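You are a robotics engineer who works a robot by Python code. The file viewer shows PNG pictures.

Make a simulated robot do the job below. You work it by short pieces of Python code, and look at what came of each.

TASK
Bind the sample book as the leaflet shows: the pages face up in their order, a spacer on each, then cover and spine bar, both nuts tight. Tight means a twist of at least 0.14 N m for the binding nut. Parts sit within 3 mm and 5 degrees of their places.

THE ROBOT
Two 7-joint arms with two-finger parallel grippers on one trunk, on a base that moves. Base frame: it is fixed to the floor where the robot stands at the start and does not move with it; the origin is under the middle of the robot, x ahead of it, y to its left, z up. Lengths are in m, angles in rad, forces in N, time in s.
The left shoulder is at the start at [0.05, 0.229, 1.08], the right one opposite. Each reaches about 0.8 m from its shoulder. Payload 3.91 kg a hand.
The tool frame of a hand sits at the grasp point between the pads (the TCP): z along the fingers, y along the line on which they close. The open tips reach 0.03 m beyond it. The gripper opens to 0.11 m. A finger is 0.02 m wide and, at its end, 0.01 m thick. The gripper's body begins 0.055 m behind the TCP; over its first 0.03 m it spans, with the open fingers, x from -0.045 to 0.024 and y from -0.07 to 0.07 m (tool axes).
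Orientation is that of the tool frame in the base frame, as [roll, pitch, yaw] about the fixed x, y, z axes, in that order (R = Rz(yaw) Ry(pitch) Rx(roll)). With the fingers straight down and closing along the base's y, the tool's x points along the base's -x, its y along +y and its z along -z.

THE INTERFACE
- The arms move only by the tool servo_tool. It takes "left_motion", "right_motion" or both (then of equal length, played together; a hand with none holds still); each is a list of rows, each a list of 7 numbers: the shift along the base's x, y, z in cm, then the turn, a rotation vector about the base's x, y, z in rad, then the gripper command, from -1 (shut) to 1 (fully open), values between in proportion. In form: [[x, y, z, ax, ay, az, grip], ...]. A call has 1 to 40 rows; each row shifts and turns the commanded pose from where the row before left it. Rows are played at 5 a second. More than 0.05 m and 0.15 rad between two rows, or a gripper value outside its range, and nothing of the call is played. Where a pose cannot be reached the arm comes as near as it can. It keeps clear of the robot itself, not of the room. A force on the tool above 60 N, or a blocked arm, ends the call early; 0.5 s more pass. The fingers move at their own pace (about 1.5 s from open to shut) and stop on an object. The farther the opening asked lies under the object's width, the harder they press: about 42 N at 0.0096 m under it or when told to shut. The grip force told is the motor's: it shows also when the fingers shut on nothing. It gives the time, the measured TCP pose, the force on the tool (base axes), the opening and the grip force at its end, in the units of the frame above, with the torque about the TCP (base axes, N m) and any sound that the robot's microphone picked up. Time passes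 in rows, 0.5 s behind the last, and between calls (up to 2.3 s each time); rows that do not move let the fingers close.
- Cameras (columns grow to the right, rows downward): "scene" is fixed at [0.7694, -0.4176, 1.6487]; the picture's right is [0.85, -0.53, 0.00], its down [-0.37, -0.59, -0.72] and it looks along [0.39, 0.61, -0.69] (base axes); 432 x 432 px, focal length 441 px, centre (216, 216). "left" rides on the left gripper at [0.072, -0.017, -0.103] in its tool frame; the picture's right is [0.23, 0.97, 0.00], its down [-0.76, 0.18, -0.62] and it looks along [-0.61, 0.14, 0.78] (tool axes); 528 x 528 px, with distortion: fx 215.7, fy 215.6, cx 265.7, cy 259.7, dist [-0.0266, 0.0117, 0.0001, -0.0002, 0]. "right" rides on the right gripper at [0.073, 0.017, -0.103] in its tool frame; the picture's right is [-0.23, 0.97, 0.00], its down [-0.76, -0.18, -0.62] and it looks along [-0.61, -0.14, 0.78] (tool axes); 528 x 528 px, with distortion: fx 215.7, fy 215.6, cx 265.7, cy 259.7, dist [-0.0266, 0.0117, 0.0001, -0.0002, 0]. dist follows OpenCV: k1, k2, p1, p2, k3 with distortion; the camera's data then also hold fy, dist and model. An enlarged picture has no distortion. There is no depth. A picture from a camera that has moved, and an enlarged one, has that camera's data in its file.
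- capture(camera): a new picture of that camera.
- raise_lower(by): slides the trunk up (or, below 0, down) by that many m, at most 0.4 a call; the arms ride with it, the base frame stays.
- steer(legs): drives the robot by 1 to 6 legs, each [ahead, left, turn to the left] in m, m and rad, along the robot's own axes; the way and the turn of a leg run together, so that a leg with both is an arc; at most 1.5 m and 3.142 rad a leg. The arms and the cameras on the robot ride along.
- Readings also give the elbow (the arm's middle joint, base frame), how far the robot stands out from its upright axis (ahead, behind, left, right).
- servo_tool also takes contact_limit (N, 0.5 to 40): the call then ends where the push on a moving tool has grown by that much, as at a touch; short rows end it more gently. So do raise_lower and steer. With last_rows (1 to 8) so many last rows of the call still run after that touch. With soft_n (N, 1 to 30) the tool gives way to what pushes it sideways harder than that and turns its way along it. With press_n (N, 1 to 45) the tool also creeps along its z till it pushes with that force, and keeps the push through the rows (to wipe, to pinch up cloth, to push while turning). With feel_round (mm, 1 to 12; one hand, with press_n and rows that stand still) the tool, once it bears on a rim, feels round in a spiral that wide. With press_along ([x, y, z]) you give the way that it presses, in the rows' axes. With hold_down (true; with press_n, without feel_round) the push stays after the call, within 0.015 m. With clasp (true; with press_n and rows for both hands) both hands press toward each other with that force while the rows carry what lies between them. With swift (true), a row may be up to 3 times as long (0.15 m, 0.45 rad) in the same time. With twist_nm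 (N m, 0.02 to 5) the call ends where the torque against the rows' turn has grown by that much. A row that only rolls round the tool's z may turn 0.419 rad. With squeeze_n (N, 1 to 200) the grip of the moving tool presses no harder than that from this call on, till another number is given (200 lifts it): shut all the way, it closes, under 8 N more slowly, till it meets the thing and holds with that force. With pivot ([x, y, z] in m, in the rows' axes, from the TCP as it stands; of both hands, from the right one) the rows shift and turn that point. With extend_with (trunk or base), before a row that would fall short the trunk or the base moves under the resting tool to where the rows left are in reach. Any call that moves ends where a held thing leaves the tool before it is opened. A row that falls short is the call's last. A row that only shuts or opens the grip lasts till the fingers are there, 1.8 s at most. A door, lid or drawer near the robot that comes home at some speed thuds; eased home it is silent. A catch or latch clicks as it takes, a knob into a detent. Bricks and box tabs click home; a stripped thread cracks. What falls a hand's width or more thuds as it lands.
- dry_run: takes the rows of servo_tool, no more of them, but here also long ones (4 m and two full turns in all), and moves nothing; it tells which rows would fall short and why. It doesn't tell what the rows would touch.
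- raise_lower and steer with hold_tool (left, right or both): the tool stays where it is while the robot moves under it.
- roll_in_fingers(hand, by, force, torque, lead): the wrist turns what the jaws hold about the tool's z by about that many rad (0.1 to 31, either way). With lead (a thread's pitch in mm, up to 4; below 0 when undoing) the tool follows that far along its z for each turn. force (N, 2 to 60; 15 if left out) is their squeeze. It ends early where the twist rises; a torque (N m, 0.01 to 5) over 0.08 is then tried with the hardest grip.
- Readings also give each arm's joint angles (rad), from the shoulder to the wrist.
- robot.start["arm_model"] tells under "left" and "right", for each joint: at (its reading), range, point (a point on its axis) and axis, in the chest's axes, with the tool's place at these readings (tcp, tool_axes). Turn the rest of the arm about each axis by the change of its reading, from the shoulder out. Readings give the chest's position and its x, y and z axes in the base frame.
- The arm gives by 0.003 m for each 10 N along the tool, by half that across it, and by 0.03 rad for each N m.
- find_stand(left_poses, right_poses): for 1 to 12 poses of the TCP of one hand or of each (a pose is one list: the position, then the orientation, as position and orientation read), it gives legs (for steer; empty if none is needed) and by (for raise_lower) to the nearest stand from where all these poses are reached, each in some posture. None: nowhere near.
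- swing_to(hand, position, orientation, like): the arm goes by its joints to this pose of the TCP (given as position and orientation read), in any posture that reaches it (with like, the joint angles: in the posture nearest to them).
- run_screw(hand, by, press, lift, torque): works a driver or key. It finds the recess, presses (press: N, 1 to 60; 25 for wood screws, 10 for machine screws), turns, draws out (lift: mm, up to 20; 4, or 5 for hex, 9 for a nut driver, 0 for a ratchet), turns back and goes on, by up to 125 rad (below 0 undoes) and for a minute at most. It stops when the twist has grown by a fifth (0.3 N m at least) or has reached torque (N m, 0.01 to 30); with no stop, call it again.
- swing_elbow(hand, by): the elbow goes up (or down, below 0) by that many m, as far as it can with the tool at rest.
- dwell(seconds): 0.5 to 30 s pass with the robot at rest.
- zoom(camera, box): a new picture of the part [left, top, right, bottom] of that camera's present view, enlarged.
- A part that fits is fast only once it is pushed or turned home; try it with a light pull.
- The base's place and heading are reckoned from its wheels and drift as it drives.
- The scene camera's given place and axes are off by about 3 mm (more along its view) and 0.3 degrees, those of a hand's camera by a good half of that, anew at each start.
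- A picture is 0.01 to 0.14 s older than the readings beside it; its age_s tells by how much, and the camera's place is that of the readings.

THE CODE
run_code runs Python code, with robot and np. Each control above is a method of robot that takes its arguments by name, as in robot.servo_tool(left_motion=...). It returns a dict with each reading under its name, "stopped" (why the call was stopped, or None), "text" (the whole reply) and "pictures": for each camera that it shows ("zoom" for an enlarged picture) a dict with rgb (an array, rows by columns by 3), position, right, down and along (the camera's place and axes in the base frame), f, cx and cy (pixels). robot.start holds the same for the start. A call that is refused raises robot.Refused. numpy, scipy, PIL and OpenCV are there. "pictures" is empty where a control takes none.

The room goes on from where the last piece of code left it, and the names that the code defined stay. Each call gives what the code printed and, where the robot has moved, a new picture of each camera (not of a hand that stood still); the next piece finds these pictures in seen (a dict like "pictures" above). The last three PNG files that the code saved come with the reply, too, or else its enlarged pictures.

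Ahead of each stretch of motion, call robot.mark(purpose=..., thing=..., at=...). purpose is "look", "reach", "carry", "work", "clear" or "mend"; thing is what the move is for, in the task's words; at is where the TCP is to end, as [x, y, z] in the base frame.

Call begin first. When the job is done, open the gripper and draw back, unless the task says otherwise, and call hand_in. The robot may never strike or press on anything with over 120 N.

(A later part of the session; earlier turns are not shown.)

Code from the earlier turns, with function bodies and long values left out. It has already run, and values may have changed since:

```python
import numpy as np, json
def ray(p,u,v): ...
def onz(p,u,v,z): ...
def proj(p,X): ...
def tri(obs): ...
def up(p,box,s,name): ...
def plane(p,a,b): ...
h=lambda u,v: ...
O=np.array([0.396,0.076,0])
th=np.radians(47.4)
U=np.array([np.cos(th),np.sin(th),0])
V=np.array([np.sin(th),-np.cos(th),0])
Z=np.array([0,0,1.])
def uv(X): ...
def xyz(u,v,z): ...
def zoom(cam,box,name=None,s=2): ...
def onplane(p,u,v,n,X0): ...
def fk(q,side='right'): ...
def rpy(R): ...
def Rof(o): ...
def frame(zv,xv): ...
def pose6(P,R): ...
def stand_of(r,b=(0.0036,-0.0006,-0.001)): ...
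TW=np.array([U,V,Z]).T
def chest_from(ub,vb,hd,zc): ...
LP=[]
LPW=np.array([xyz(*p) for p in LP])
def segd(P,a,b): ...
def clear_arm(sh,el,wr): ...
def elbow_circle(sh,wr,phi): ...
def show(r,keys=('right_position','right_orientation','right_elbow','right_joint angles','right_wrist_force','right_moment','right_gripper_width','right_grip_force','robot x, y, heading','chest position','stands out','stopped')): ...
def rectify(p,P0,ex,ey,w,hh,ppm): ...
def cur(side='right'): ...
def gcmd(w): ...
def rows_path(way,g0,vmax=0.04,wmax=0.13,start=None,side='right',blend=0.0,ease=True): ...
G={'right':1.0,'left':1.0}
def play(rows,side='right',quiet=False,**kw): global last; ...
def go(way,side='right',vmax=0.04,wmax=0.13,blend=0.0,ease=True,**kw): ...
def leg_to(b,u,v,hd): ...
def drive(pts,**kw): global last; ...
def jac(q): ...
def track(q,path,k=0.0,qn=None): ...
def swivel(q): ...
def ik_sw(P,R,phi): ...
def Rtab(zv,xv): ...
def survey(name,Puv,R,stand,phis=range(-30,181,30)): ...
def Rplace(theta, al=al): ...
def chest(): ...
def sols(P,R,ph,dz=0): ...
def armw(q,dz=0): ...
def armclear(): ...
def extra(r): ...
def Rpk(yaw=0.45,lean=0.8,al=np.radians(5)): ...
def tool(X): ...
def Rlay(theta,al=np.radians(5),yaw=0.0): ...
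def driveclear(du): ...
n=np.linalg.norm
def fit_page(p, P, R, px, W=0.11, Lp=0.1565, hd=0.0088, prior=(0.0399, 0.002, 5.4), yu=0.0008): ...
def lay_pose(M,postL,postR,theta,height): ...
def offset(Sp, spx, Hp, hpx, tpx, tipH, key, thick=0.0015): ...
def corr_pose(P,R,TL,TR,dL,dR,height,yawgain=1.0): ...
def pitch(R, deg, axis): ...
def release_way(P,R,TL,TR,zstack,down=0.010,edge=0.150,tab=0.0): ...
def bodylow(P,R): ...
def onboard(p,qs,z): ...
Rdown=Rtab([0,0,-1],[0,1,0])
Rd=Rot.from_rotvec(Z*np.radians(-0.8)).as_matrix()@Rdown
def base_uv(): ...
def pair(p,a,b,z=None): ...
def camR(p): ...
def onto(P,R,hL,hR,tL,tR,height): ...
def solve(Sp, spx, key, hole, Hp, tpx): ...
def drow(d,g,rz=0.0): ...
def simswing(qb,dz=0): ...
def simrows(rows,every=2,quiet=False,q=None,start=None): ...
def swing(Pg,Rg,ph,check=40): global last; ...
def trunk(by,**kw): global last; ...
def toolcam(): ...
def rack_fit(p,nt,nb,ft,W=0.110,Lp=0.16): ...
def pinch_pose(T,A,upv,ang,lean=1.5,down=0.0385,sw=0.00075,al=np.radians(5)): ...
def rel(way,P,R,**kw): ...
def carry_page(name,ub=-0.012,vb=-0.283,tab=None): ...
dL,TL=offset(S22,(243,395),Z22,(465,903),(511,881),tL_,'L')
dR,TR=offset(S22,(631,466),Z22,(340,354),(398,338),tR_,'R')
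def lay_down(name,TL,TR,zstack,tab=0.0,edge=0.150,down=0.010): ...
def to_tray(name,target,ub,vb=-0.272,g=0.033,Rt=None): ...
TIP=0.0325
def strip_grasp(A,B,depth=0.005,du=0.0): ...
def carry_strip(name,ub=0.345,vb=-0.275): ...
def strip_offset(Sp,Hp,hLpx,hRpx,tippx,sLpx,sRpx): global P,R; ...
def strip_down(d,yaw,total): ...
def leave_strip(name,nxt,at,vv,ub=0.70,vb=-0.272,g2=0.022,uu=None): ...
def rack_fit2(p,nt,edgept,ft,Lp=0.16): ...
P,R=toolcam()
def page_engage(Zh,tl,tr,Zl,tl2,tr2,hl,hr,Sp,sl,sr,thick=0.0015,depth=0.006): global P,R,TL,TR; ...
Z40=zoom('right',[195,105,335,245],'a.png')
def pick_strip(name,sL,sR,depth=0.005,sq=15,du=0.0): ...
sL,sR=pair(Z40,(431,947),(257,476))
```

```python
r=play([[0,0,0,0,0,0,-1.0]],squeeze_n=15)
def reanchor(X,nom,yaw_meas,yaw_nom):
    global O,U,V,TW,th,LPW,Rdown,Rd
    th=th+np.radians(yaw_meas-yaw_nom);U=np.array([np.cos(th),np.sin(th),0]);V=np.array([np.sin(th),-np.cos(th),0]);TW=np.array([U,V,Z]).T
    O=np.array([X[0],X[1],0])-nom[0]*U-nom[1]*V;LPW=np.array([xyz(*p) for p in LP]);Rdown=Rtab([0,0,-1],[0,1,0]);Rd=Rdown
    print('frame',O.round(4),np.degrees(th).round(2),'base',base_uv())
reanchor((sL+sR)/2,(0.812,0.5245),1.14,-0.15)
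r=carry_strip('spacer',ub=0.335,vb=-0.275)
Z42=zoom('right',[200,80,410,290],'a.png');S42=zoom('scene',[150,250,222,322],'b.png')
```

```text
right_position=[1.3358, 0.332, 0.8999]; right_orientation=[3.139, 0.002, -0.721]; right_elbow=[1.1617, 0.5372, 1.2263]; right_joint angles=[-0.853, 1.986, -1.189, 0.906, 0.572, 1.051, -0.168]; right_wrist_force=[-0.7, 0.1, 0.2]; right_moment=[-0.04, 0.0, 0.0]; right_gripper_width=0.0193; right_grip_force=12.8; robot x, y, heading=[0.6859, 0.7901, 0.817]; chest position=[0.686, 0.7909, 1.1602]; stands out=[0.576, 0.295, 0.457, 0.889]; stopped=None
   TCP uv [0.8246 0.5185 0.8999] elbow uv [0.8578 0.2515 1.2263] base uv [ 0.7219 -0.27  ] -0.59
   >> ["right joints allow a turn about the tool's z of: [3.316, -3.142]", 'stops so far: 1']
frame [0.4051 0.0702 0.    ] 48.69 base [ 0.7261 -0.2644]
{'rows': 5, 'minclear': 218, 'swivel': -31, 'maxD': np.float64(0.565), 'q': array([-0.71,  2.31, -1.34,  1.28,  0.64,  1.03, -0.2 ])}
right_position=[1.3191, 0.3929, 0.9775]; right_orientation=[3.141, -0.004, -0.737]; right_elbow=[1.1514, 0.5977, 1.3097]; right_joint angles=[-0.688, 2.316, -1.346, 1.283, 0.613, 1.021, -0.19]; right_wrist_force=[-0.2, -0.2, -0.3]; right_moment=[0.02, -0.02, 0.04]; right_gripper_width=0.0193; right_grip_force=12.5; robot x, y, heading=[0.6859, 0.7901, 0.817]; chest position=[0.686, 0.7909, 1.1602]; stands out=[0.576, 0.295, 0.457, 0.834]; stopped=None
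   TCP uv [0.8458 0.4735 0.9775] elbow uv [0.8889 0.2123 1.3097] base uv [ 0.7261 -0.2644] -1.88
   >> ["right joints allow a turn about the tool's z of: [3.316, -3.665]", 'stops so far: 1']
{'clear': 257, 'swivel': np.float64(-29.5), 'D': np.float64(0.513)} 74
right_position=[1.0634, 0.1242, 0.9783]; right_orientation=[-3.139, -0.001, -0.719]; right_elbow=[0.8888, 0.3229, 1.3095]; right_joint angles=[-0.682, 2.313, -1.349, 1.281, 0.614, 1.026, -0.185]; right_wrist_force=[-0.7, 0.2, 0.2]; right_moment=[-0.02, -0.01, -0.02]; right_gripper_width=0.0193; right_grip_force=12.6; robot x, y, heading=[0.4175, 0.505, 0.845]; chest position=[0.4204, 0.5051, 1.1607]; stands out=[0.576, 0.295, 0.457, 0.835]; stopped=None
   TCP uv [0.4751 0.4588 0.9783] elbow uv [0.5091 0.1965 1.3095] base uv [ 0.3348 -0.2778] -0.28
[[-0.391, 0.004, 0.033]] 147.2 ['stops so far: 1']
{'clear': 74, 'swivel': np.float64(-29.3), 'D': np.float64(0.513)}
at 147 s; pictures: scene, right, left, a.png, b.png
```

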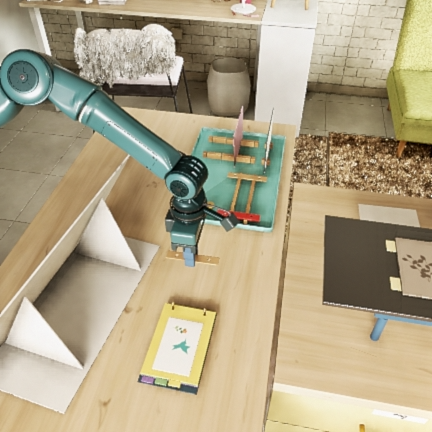

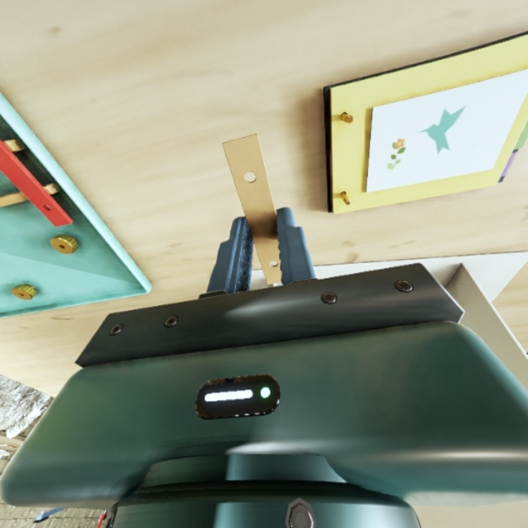

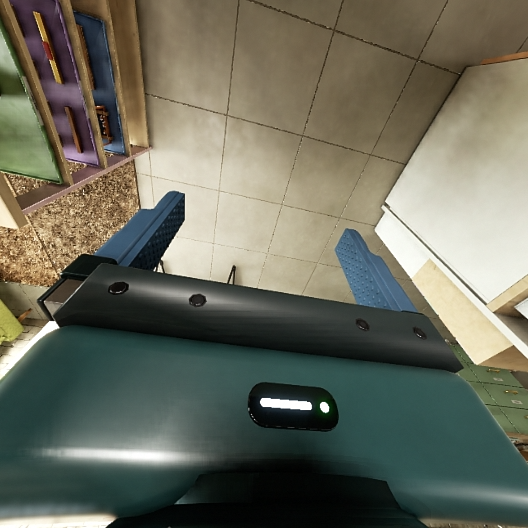

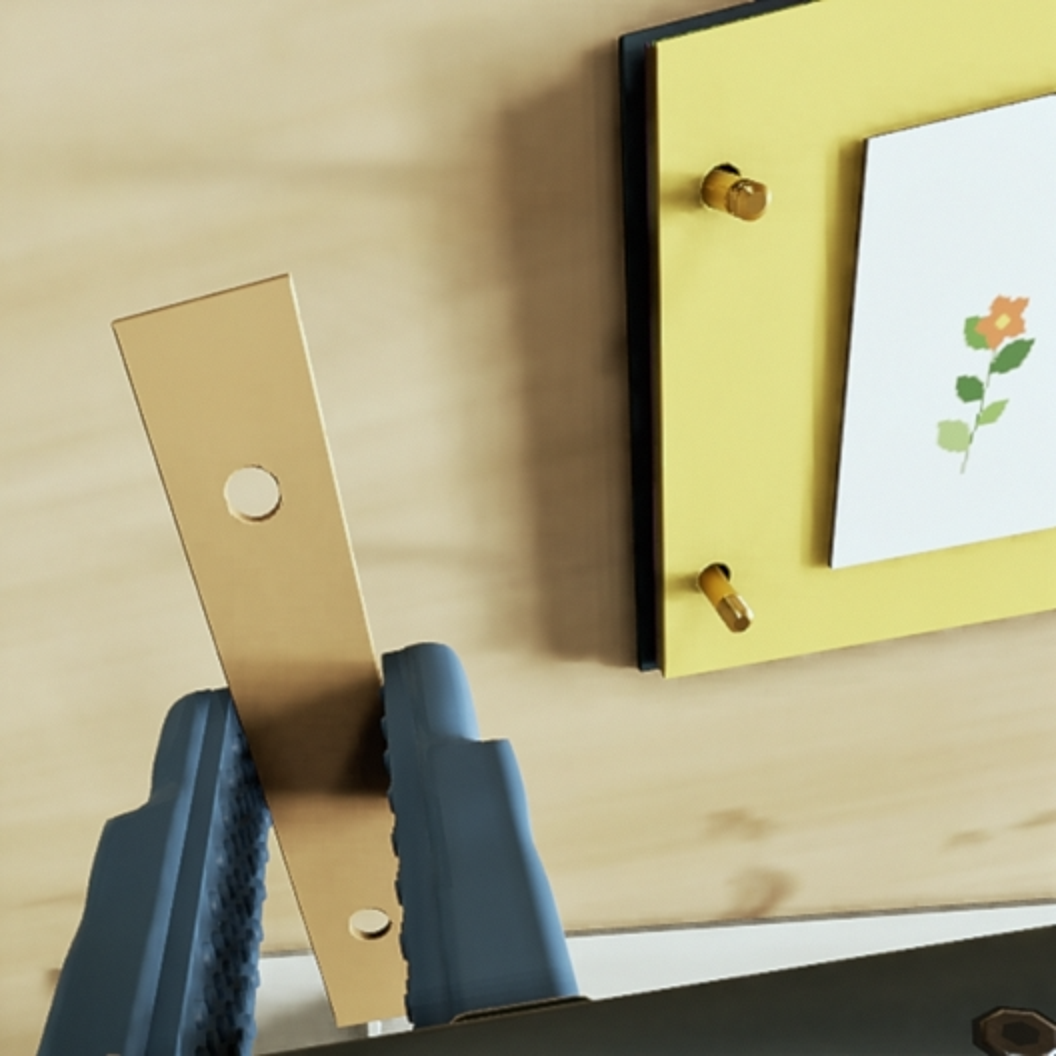

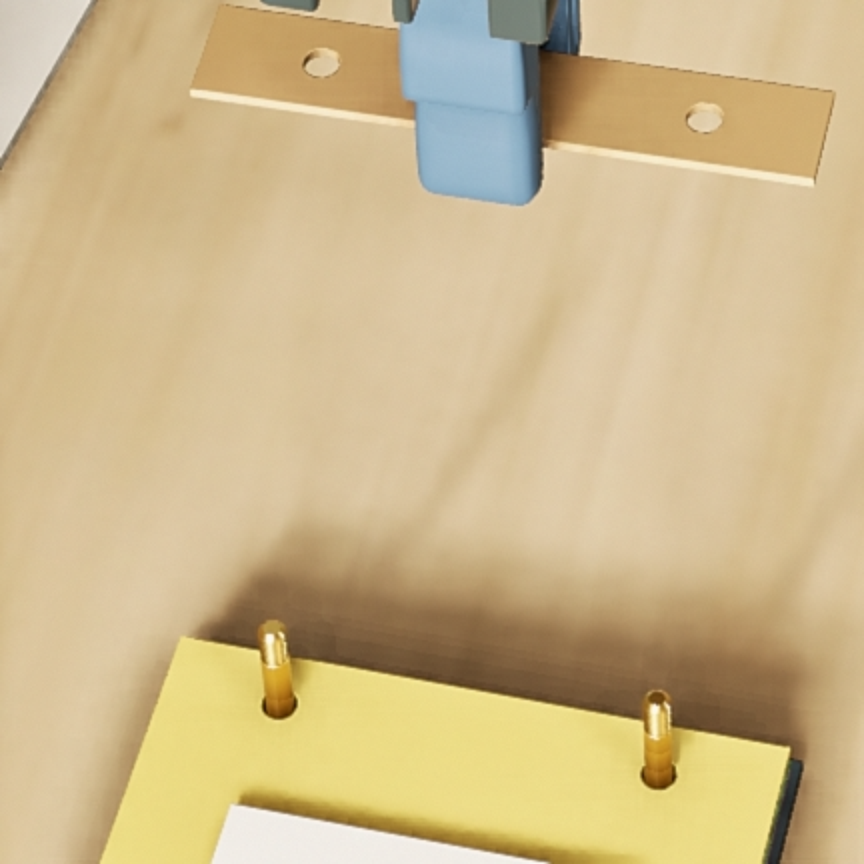

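```python
def strip_hover(Hp,hl,hr,tl,tr,thick=0.0015):
    global P,R
    P,R=toolcam();hL,hR=pair(Hp,hl,hr);print(tool(hL),tool(hR));pair(Hp,tl,tr);tL,tR=pair(Hp,tl,tr,z=0.889)
    Ph,Rh=onto(P,R,hL,hR,tL-0.0005*U,tR-0.0005*U,thick+0.003)
    rows=rel([(Ph+0.018*Z,Rh,-1),(Ph,Rh,-1)],P,R,vmax=0.018,blend=0.7);s=simrows(rows,quiet=True);print(s);assert s['minclear']>30
    r=play(rows);print(armclear(),uv(Ph));return r
TS={'L':onz(S42,*h(272,624),0.8905),'R':onz(S42,*h(657,695),0.8905)}
r=strip_hover(Z42,(370,924),(252,493),(742,621),(754,203))
S43=zoom('scene',[150,268,222,340],'a.png');Z43=zoom('right',[200,150,330,280],'b.png')
```

```text
L [0.4756 0.4258 0.9507] R [0.4758 0.4939 0.9507] yaw 0.17 len 0.0681
[-0.0336 -0.0006  0.0265] [ 0.0345 -0.0007  0.0267]
L [0.4006 0.432  0.8879] R [0.3993 0.5001 0.8879] yaw -1.05 len 0.0681
L [0.4009 0.4326 0.889 ] R [0.3997 0.5003 0.889 ] yaw -1.05 len 0.0677
yaw -1.22
{'rows': 7, 'minclear': 50, 'swivel': -28, 'maxD': np.float64(0.514), 'q': array([-0.61,  2.13, -1.43,  1.27,  0.64,  0.92, -0.33])}
right_position=[1.0181, 0.0619, 0.9199]; right_orientation=[-3.137, -0.001, -0.737]; right_elbow=[0.8841, 0.2698, 1.2803]; right_joint angles=[-0.583, 2.122, -1.436, 1.267, 0.611, 0.916, -0.314]; right_wrist_force=[-0.6, -0.7, -0.2]; right_moment=[-0.01, 0.01, 0.02]; right_gripper_width=0.0193; right_grip_force=12.4; robot x, y, heading=[0.4172, 0.5047, 0.845]; chest position=[0.4203, 0.505, 1.1607]; stands out=[0.576, 0.295, 0.457, 0.842]; stopped=None
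   TCP uv [0.3984 0.4659 0.9199] elbow uv [0.4661 0.228  1.2803] base uv [ 0.3344 -0.2778] -0.28
   >> ["right joints allow a turn about the tool's z of: [3.491, -3.491]", 'stops so far: 1']
{'clear': 50, 'swivel': np.float64(-26.9), 'D': np.float64(0.515)} [0.3991 0.4659 0.9201]
at 149 s; pictures: scene, right, a.png, b.png
```

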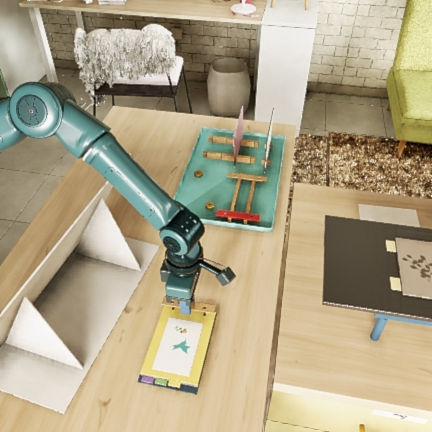

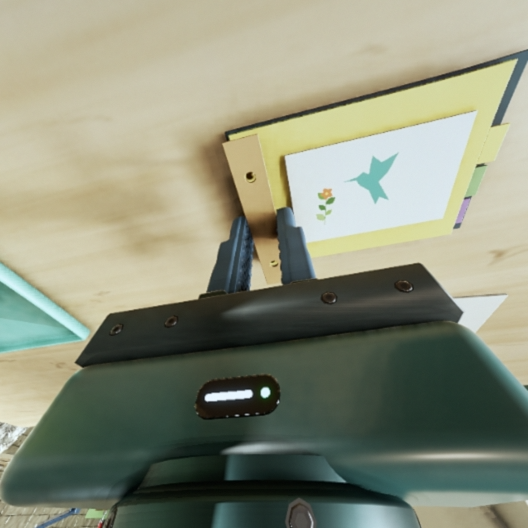

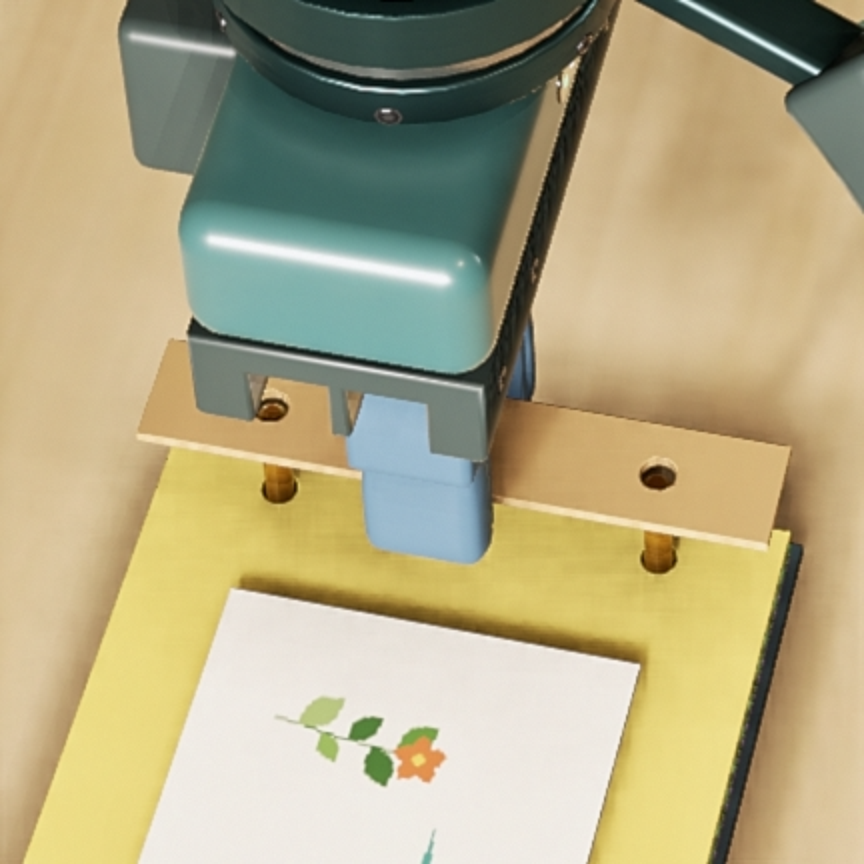

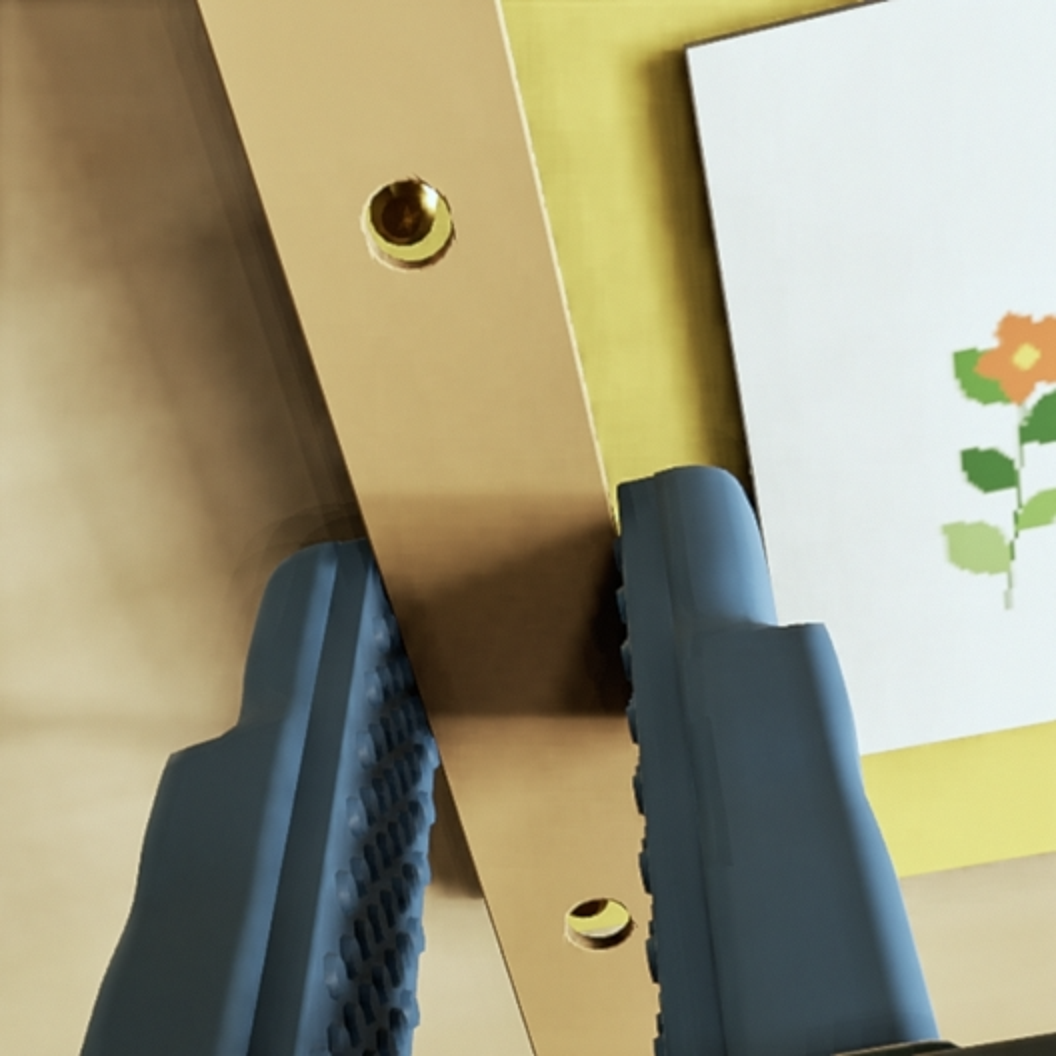

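```python
d,yaw,dep=strip_offset(S43,Z43,(599,923),(408,223),(401,215),(271,406),(658,474))
assert n(d[:2])<0.002
r=strip_down(d,yaw,d[2]+0.0221-(TIP-dep)-0.003);print(armclear())
S44=zoom('scene',[150,268,222,340],'a.png')
```

```text
L [0.4017 0.4336 0.8934] R [0.4007 0.5017 0.8934] yaw -0.81 len 0.0681
R [0.4014 0.5016 0.8906] [-0.25 -0.14]
hole-tip R [-0.75  0.12  2.79] scene L,R [-1.51  0.37  2.79] [-0.85  0.37  2.79] yaw err 0.55 tip above holes 0.0266
right_position=[1.0183, 0.0628, 0.9032]; right_orientation=[-3.138, 0.003, -0.745]; right_elbow=[0.8889, 0.2698, 1.2683]; right_joint angles=[-0.632, 2.094, -1.393, 1.258, 0.634, 0.892, -0.316]; right_wrist_force=[-0.3, 0.7, -0.1]; right_moment=[-0.03, -0.02, 0.02]; right_gripper_width=0.0193; right_grip_force=12.6; robot x, y, heading=[0.4172, 0.5047, 0.845]; chest position=[0.4198, 0.5034, 1.1616]; stands out=[0.576, 0.295, 0.457, 0.841]; stopped=None
   TCP uv [0.3992 0.4654 0.9032] elbow uv [0.4693 0.2316 1.2683] base uv [ 0.3344 -0.2778] -0.28
   >> ["right joints allow a turn about the tool's z of: [3.491, -3.491]", 'stops so far: 1']
{'clear': 42, 'swivel': np.float64(-27.5), 'D': np.float64(0.517)}
at 151 s; pictures: scene, right, a.png
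```

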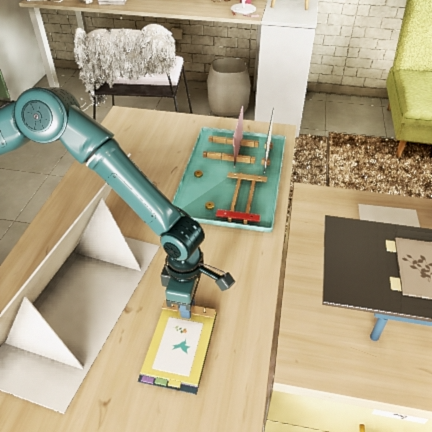

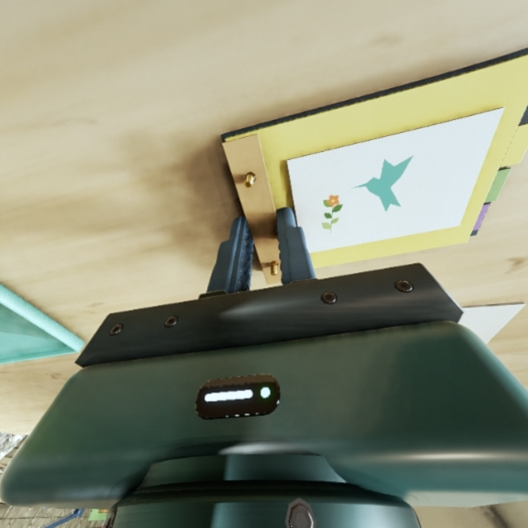

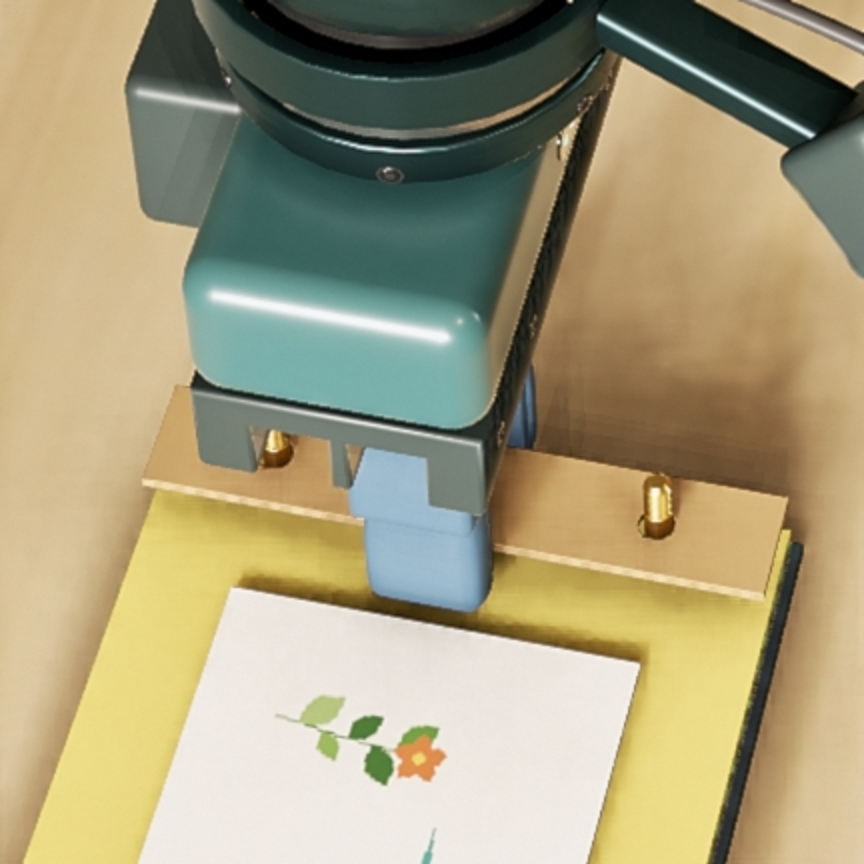

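```python
S45=leave_strip('spacer','pink page',xyz(0.90,0.476,0.934),0.485,ub=0.695,vb=-0.272)
Z45=zoom('right',[0,90,260,350],'b.png')
```

```text
{'rows': 7, 'minclear': 41, 'swivel': -32, 'maxD': np.float64(0.533), 'q': array([-0.61,  2.21, -1.5 ,  1.16,  0.63,  1.11, -0.24])}
right_position=[1.0461, 0.065, 0.9907]; right_orientation=[-3.138, 0.001, -0.745]; right_elbow=[0.8826, 0.2869, 1.3032]; right_joint angles=[-0.581, 2.208, -1.504, 1.157, 0.6, 1.107, -0.232]; right_wrist_force=[-0.6, 0.5, -0.5]; right_moment=[0.01, 0.0, 0.01]; right_gripper_width=0.0218; right_grip_force=0.0; robot x, y, heading=[0.4172, 0.5047, 0.845]; chest position=[0.4197, 0.5035, 1.1616]; stands out=[0.576, 0.295, 0.457, 0.86]; stopped=None
   TCP uv [0.4192 0.4849 0.9907] elbow uv [0.478  0.2156 1.3032] base uv [ 0.3344 -0.2778] -0.28
   >> ["right joints allow a turn about the tool's z of: [3.316, -3.491]", 'stops so far: 1']
{'clear': 90, 'swivel': np.float64(-30.2), 'D': np.float64(0.533)} 82
right_position=[1.2957, 0.3484, 0.9912]; right_orientation=[-3.137, -0.001, -0.732]; right_elbow=[1.1267, 0.5662, 1.3003]; right_joint angles=[-0.579, 2.21, -1.504, 1.161, 0.602, 1.105, -0.234]; right_wrist_force=[-0.2, 0.1, -0.3]; right_moment=[0.0, 0.04, 0.03]; right_gripper_width=0.0218; right_grip_force=0.1; robot x, y, heading=[0.6639, 0.7778, 0.856]; chest position=[0.6655, 0.7787, 1.1609]; stands out=[0.576, 0.295, 0.458, 0.86]; stopped=None
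   TCP uv [0.7969 0.4853 0.9912] elbow uv [0.8489 0.2145 1.3003] base uv [ 0.7024 -0.2728] 0.36
[[0.361, -0.005, 0.005]] 155.6 ['stops so far: 1']
{'clear': 222, 'swivel': np.float64(-30.1), 'D': np.float64(0.532)}
at 156 s; pictures: scene, right, left, a.png, b.png
```

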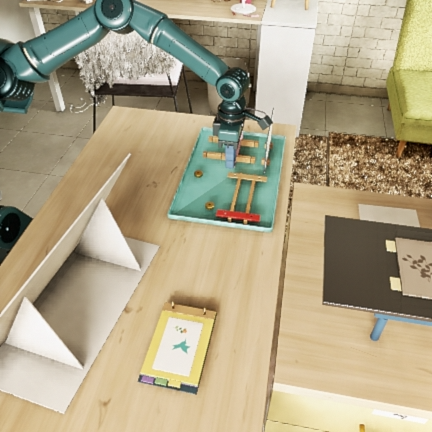

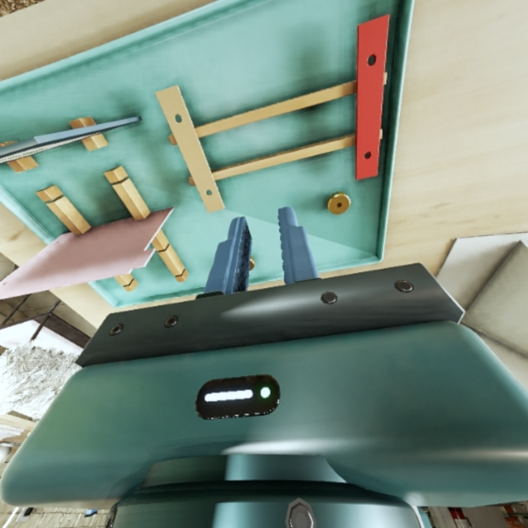

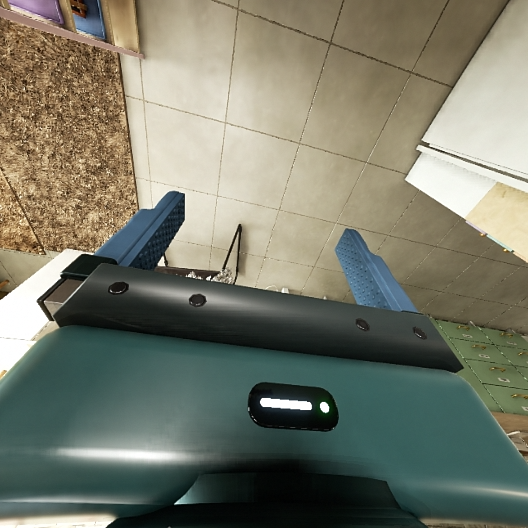

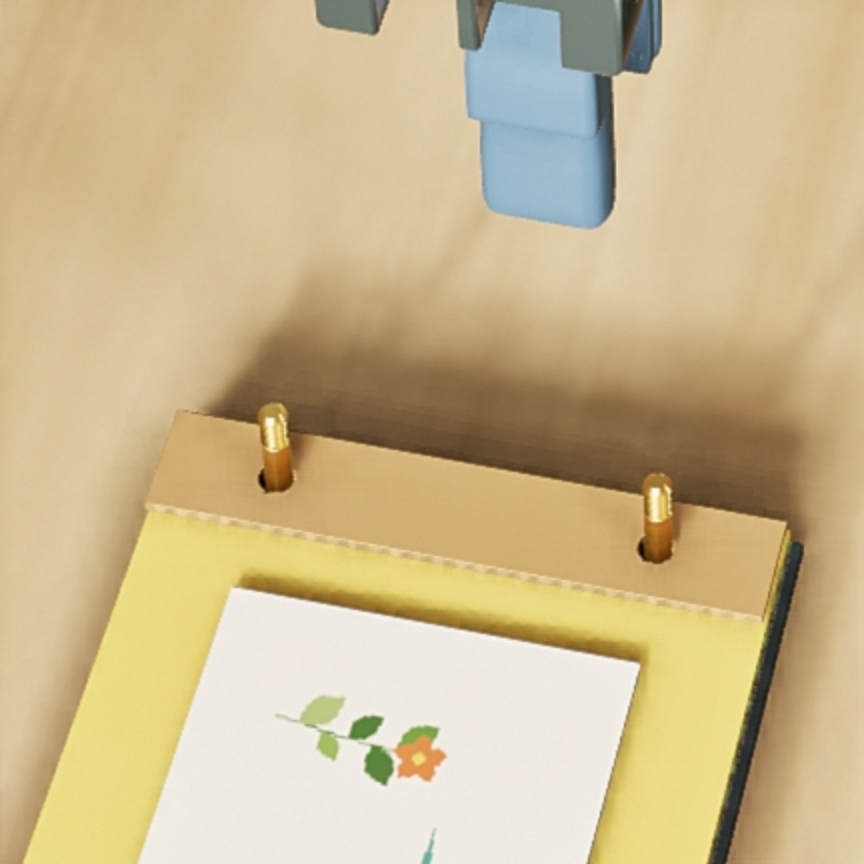

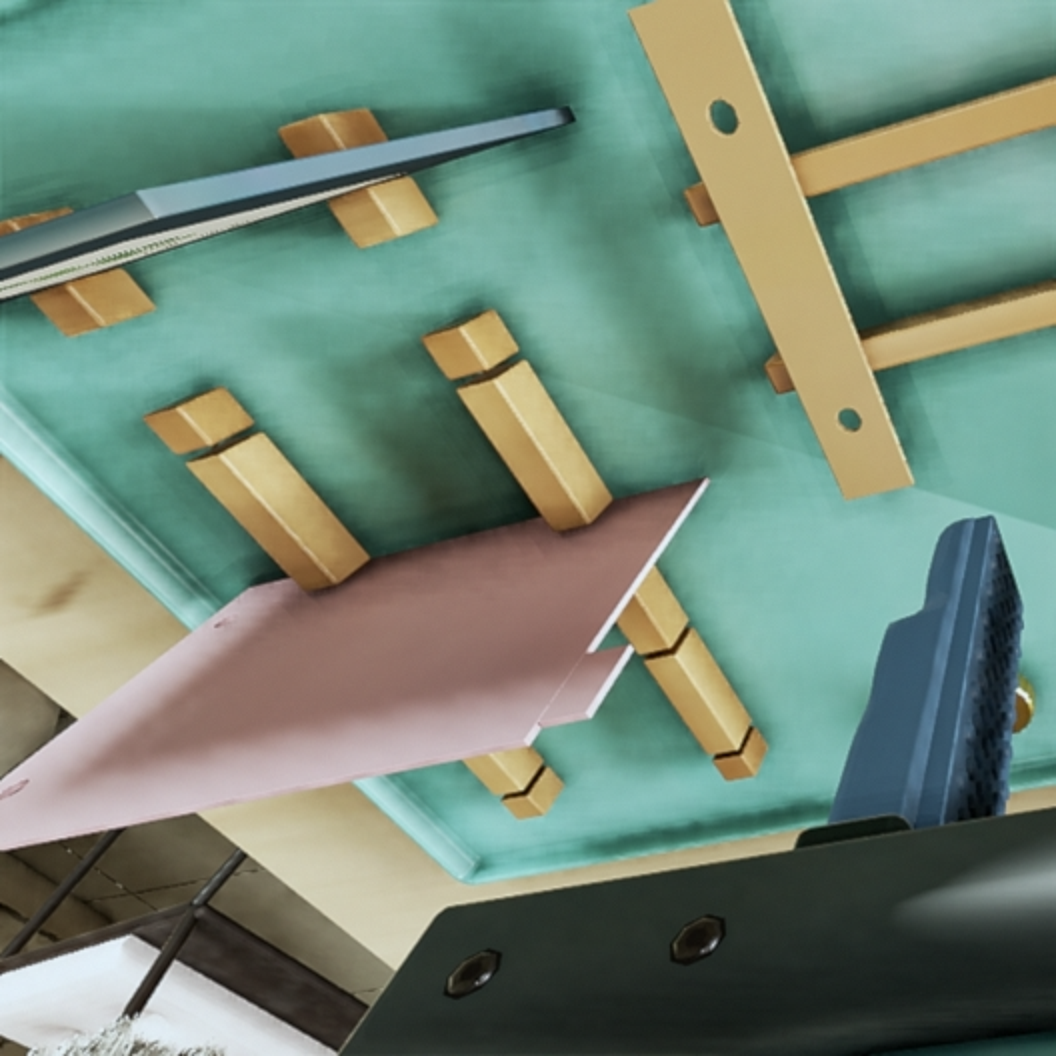

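```python
B=onz(Z45,*h(707,481),0.860);print(uv(B),uv(onz(Z45,*h(528,741),0.970)),'cover',uv(onz(Z45,*h(571,114),0.860)),uv(onz(Z45,*h(148,206),0.974)));pair(Z45,(849,420),(724,117))
Rp=Rpk(yaw=0.3,lean=1.5);Pg=xyz(uv(B)[0]-0.056,uv(B)[1]-0.003,0.969)
simswing(min(sols(Pg,Rp,-20),key=lambda q:abs(q[0])))
```

```text
[0.9098 0.4793 0.86  ] [0.9088 0.4757 0.97  ] cover [0.8954 0.5677 0.86  ] [0.8951 0.5674 0.974 ]
L [0.8572 0.4907 0.8742] R [0.8568 0.5588 0.8742] yaw -0.39 len 0.0681
0.0 tip [0.796 0.487 0.962] low 1.046 wr [0.795 0.487 1.182] 222
0.12 tip [0.804 0.479 0.953] low 1.024 wr [0.764 0.492 1.168] 196
0.25 tip [0.815 0.474 0.947] low 1.001 wr [0.735 0.494 1.151] 172
0.38 tip [0.828 0.472 0.944] low 0.976 wr [0.711 0.495 1.129] 149
0.5 tip [0.842 0.471 0.944] low 0.953 wr [0.692 0.494 1.104] 129
0.62 tip [0.854 0.472 0.948] low 0.936 wr [0.677 0.491 1.076] 112
0.75 tip [0.866 0.473 0.953] low 0.926 wr [0.667 0.487 1.047] 99
0.88 tip [0.876 0.475 0.959] low 0.925 wr [0.663 0.481 1.016] 93
1.0 tip [0.884 0.476 0.966] low 0.927 wr [0.665 0.475 0.985] 92
at 156 s; pictures: none, as the robot has not moved
```

```python
r=swing(Pg,Rp,-20)
Z46=zoom('right',[170,110,370,310],'a.png')
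```

```text
swing [ 0.11  1.71 -2.02  1.    1.69  1.79 -2.44] 92 0.924
right_position=[1.3269, 0.3978, 0.9692]; right_orientation=[2.849, -1.482, 1.139]; right_elbow=[1.0987, 0.4546, 1.1846]; right_joint angles=[0.084, 1.703, -2.005, 0.99, 1.71, 1.798, -2.438]; right_wrist_force=[0.2, 0.4, 0.7]; right_moment=[0.0, -0.01, -0.04]; right_gripper_width=0.0218; right_grip_force=0.1; robot x, y, heading=[0.6641, 0.7781, 0.856]; chest position=[0.6644, 0.7798, 1.162]; stands out=[0.576, 0.295, 0.458, 0.806]; stopped=None
   TCP uv [0.8546 0.4761 0.9692] elbow uv [0.7466 0.2672 1.1846] base uv [ 0.7027 -0.2728] 0.36
['time: 158.7', 'stops so far: 1'] {'clear': 92, 'swivel': np.float64(-21.0), 'D': np.float64(0.556)}
at 159 s; pictures: scene, right, a.png
```

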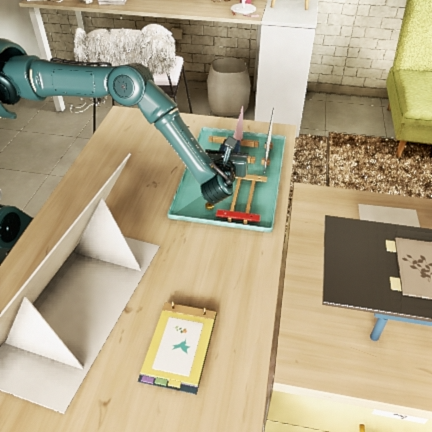

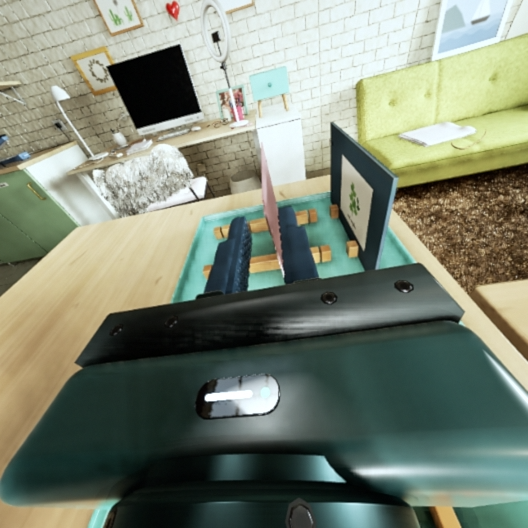

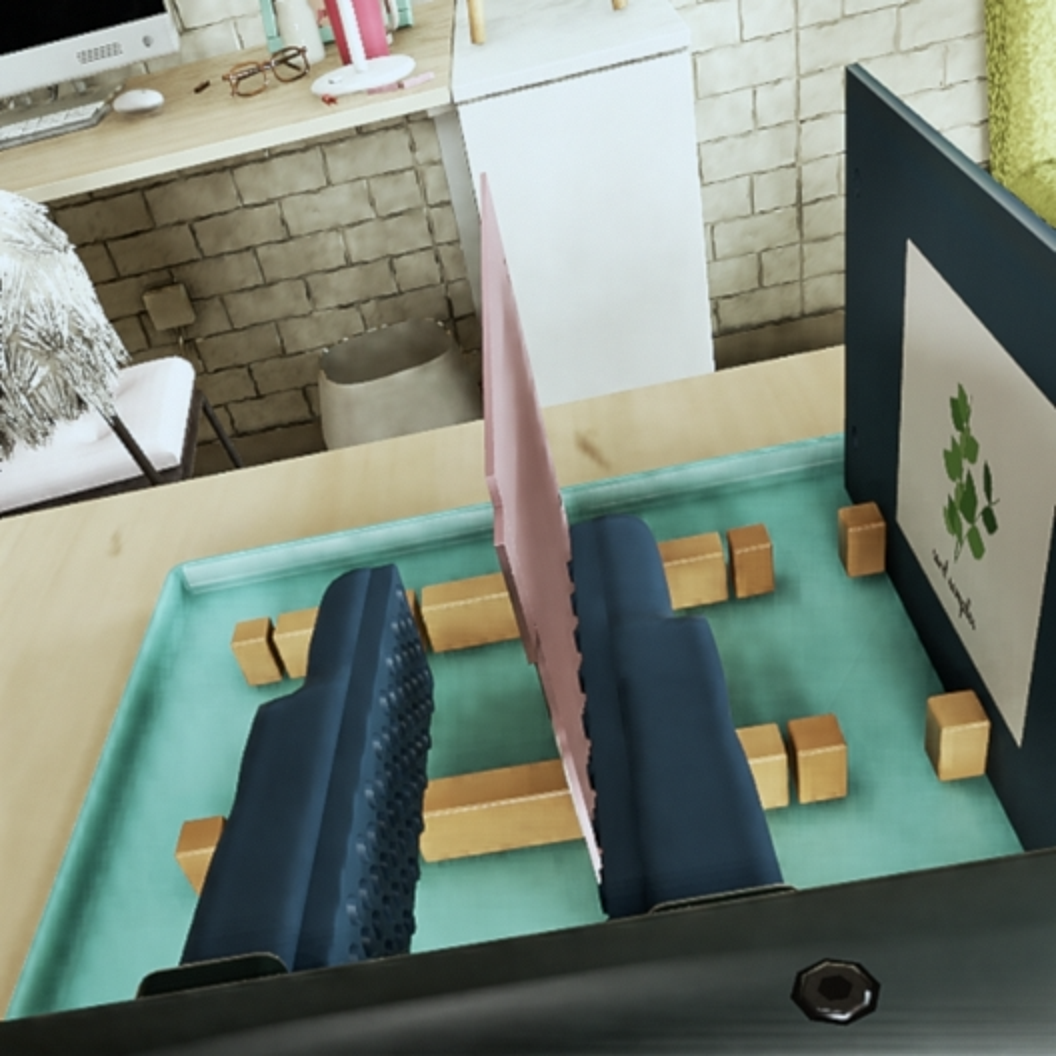

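```python
P,R=toolcam();T,A,upv,ang=rack_fit2(Z46,(490,476),(594,857),(484,173))
ang2=ang.copy();ang2[0]-=0.5
Pq,Rq=pinch_pose(T,A,upv,ang2);print(uv(Pq),tool(Pq))
rows=rel([(Pq-0.034*A+0.004*Z,Rq,gcmd(0.02)),(Pq,Rq,gcmd(0.014))],P,R,vmax=0.014,blend=0.7)+[[0,0,0,0,0,0,-1.0]];s=simrows(rows,quiet=True);print(s)
assert abs(tool(Pq)[1])<0.004 and s['minclear']>40 and abs(uv(T)[2]-0.971)<0.003
robot.mark(purpose='reach',thing='pink page',at=Pq.tolist())
r=play(rows);print(armclear())
Z47=zoom('right',[190,90,390,290],'a.png')
```

```text
corner [0.9119 0.4766 0.9702] edge pt [0.9119 0.4796 0.8847] yaw,lean [0.19 1.99]
[0.9064 0.4777 0.9317] [-0.0322  0.0001  0.0556]
{'rows': 8, 'minclear': 95, 'swivel': -9, 'maxD': np.float64(0.567), 'q': array([ 0.16,  1.63, -1.88,  0.91,  1.6 ,  1.63, -2.45])}
right_position=[1.3632, 0.4356, 0.9323]; right_orientation=[2.876, -1.476, 1.121]; right_elbow=[1.0994, 0.4587, 1.1618]; right_joint angles=[0.152, 1.628, -1.878, 0.911, 1.602, 1.628, -2.45]; right_wrist_force=[1.2, 0.1, -0.5]; right_moment=[-0.1, -0.01, 0.01]; right_gripper_width=0.0024; right_grip_force=41.8; robot x, y, heading=[0.6641, 0.7781, 0.856]; chest position=[0.6648, 0.7796, 1.1619]; stands out=[0.576, 0.295, 0.458, 0.808]; stopped=None
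   TCP uv [0.907  0.4784 0.9323] elbow uv [0.7502 0.265  1.1618] base uv [ 0.7027 -0.2728] 0.36
   >> ["right joints allow a turn about the tool's z of: [5.411, -0.524]", 'stops so far: 1']
{'clear': 109, 'swivel': np.float64(-9.6), 'D': np.float64(0.565)}
at 161 s; pictures: scene, right, a.png
```

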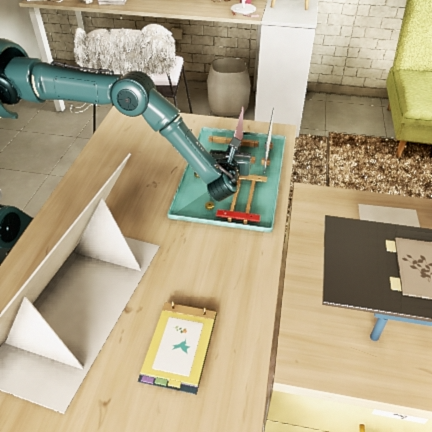

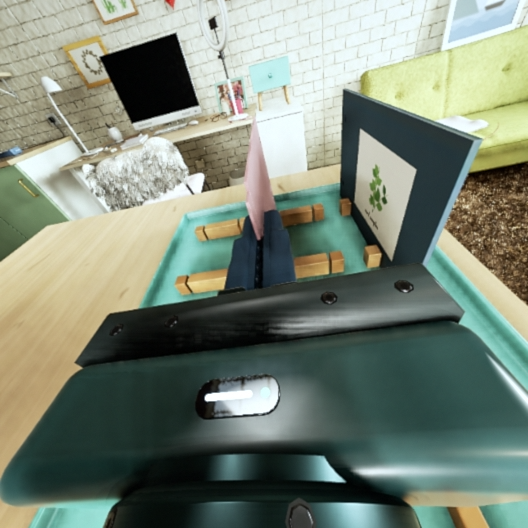

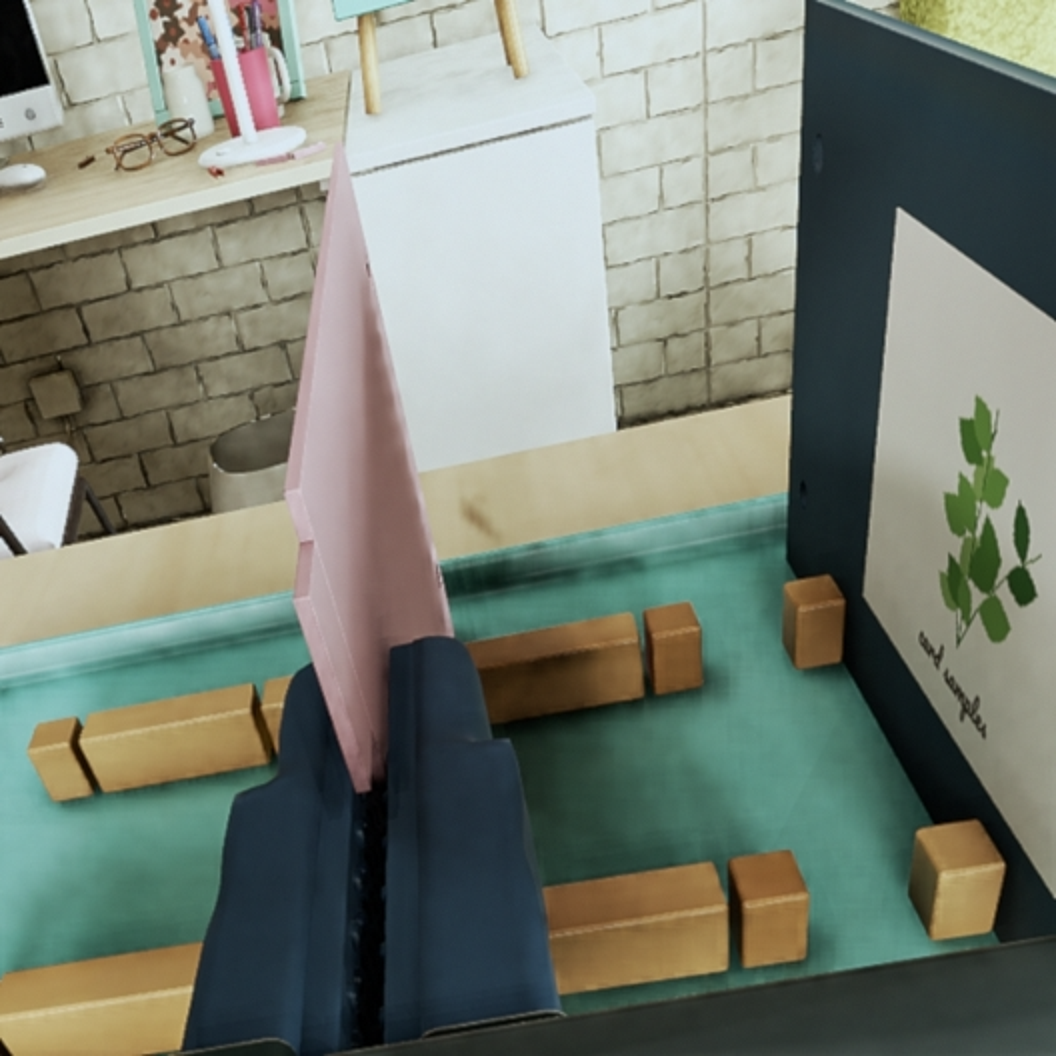

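```python
robot.mark(purpose='carry',thing='pink page',at=xyz(0.25,0.478,0.92).tolist())
r=carry_page('pink',ub=-0.015,vb=-0.282)
Z48=zoom('right',[355,50,475,170],'a.png');Z48b=zoom('right',[200,110,310,220],'b.png')
```

```text
{'rows': 20, 'minclear': 110, 'swivel': -3, 'maxD': np.float64(0.563), 'q': array([-0.05,  2.07, -1.57,  1.07,  1.37,  1.51, -0.56])}
right_position=[1.3938, 0.459, 1.1006]; right_orientation=[-1.82, 0.02, -0.654]; right_elbow=[1.0806, 0.4856, 1.2956]; right_joint angles=[-0.017, 2.075, -1.569, 1.077, 1.342, 1.496, -0.553]; right_wrist_force=[0.8, -0.3, -0.1]; right_moment=[-0.03, 0.02, 0.03]; right_gripper_width=0.0024; right_grip_force=41.9; robot x, y, heading=[0.6641, 0.7781, 0.856]; chest position=[0.6646, 0.7787, 1.1609]; stands out=[0.576, 0.295, 0.458, 0.869]; stopped=None
   TCP uv [0.9447 0.4859 1.1006] elbow uv [0.758  0.2331 1.2956] base uv [ 0.7027 -0.2728] 0.36
   >> ["right joints allow a turn about the tool's z of: [3.491, -2.443]", 'stops so far: 1']
{'clear': 166, 'swivel': np.float64(-0.9), 'D': np.float64(0.544)} 71
right_position=[0.9147, -0.0739, 1.1002]; right_orientation=[-1.818, 0.018, -0.66]; right_elbow=[0.6049, -0.0472, 1.2933]; right_joint angles=[-0.017, 2.073, -1.571, 1.077, 1.34, 1.497, -0.555]; right_wrist_force=[0.4, -0.8, -0.9]; right_moment=[-0.02, 0.04, -0.01]; right_gripper_width=0.0024; right_grip_force=42.2; robot x, y, heading=[0.1892, 0.2519, 0.85]; chest position=[0.1875, 0.2511, 1.1611]; stands out=[0.576, 0.295, 0.457, 0.869]; stopped=None
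   TCP uv [0.2282 0.4778 1.1002] elbow uv [0.0437 0.2275 1.2933] base uv [-0.006  -0.2822] 0.01
[[-0.718, 0.011, -0.006]] 169.7 ['stops so far: 1']
{'clear': 137, 'swivel': np.float64(-1.0), 'D': np.float64(0.544)}
at 170 s; pictures: scene, right, left, a.png, b.png
```

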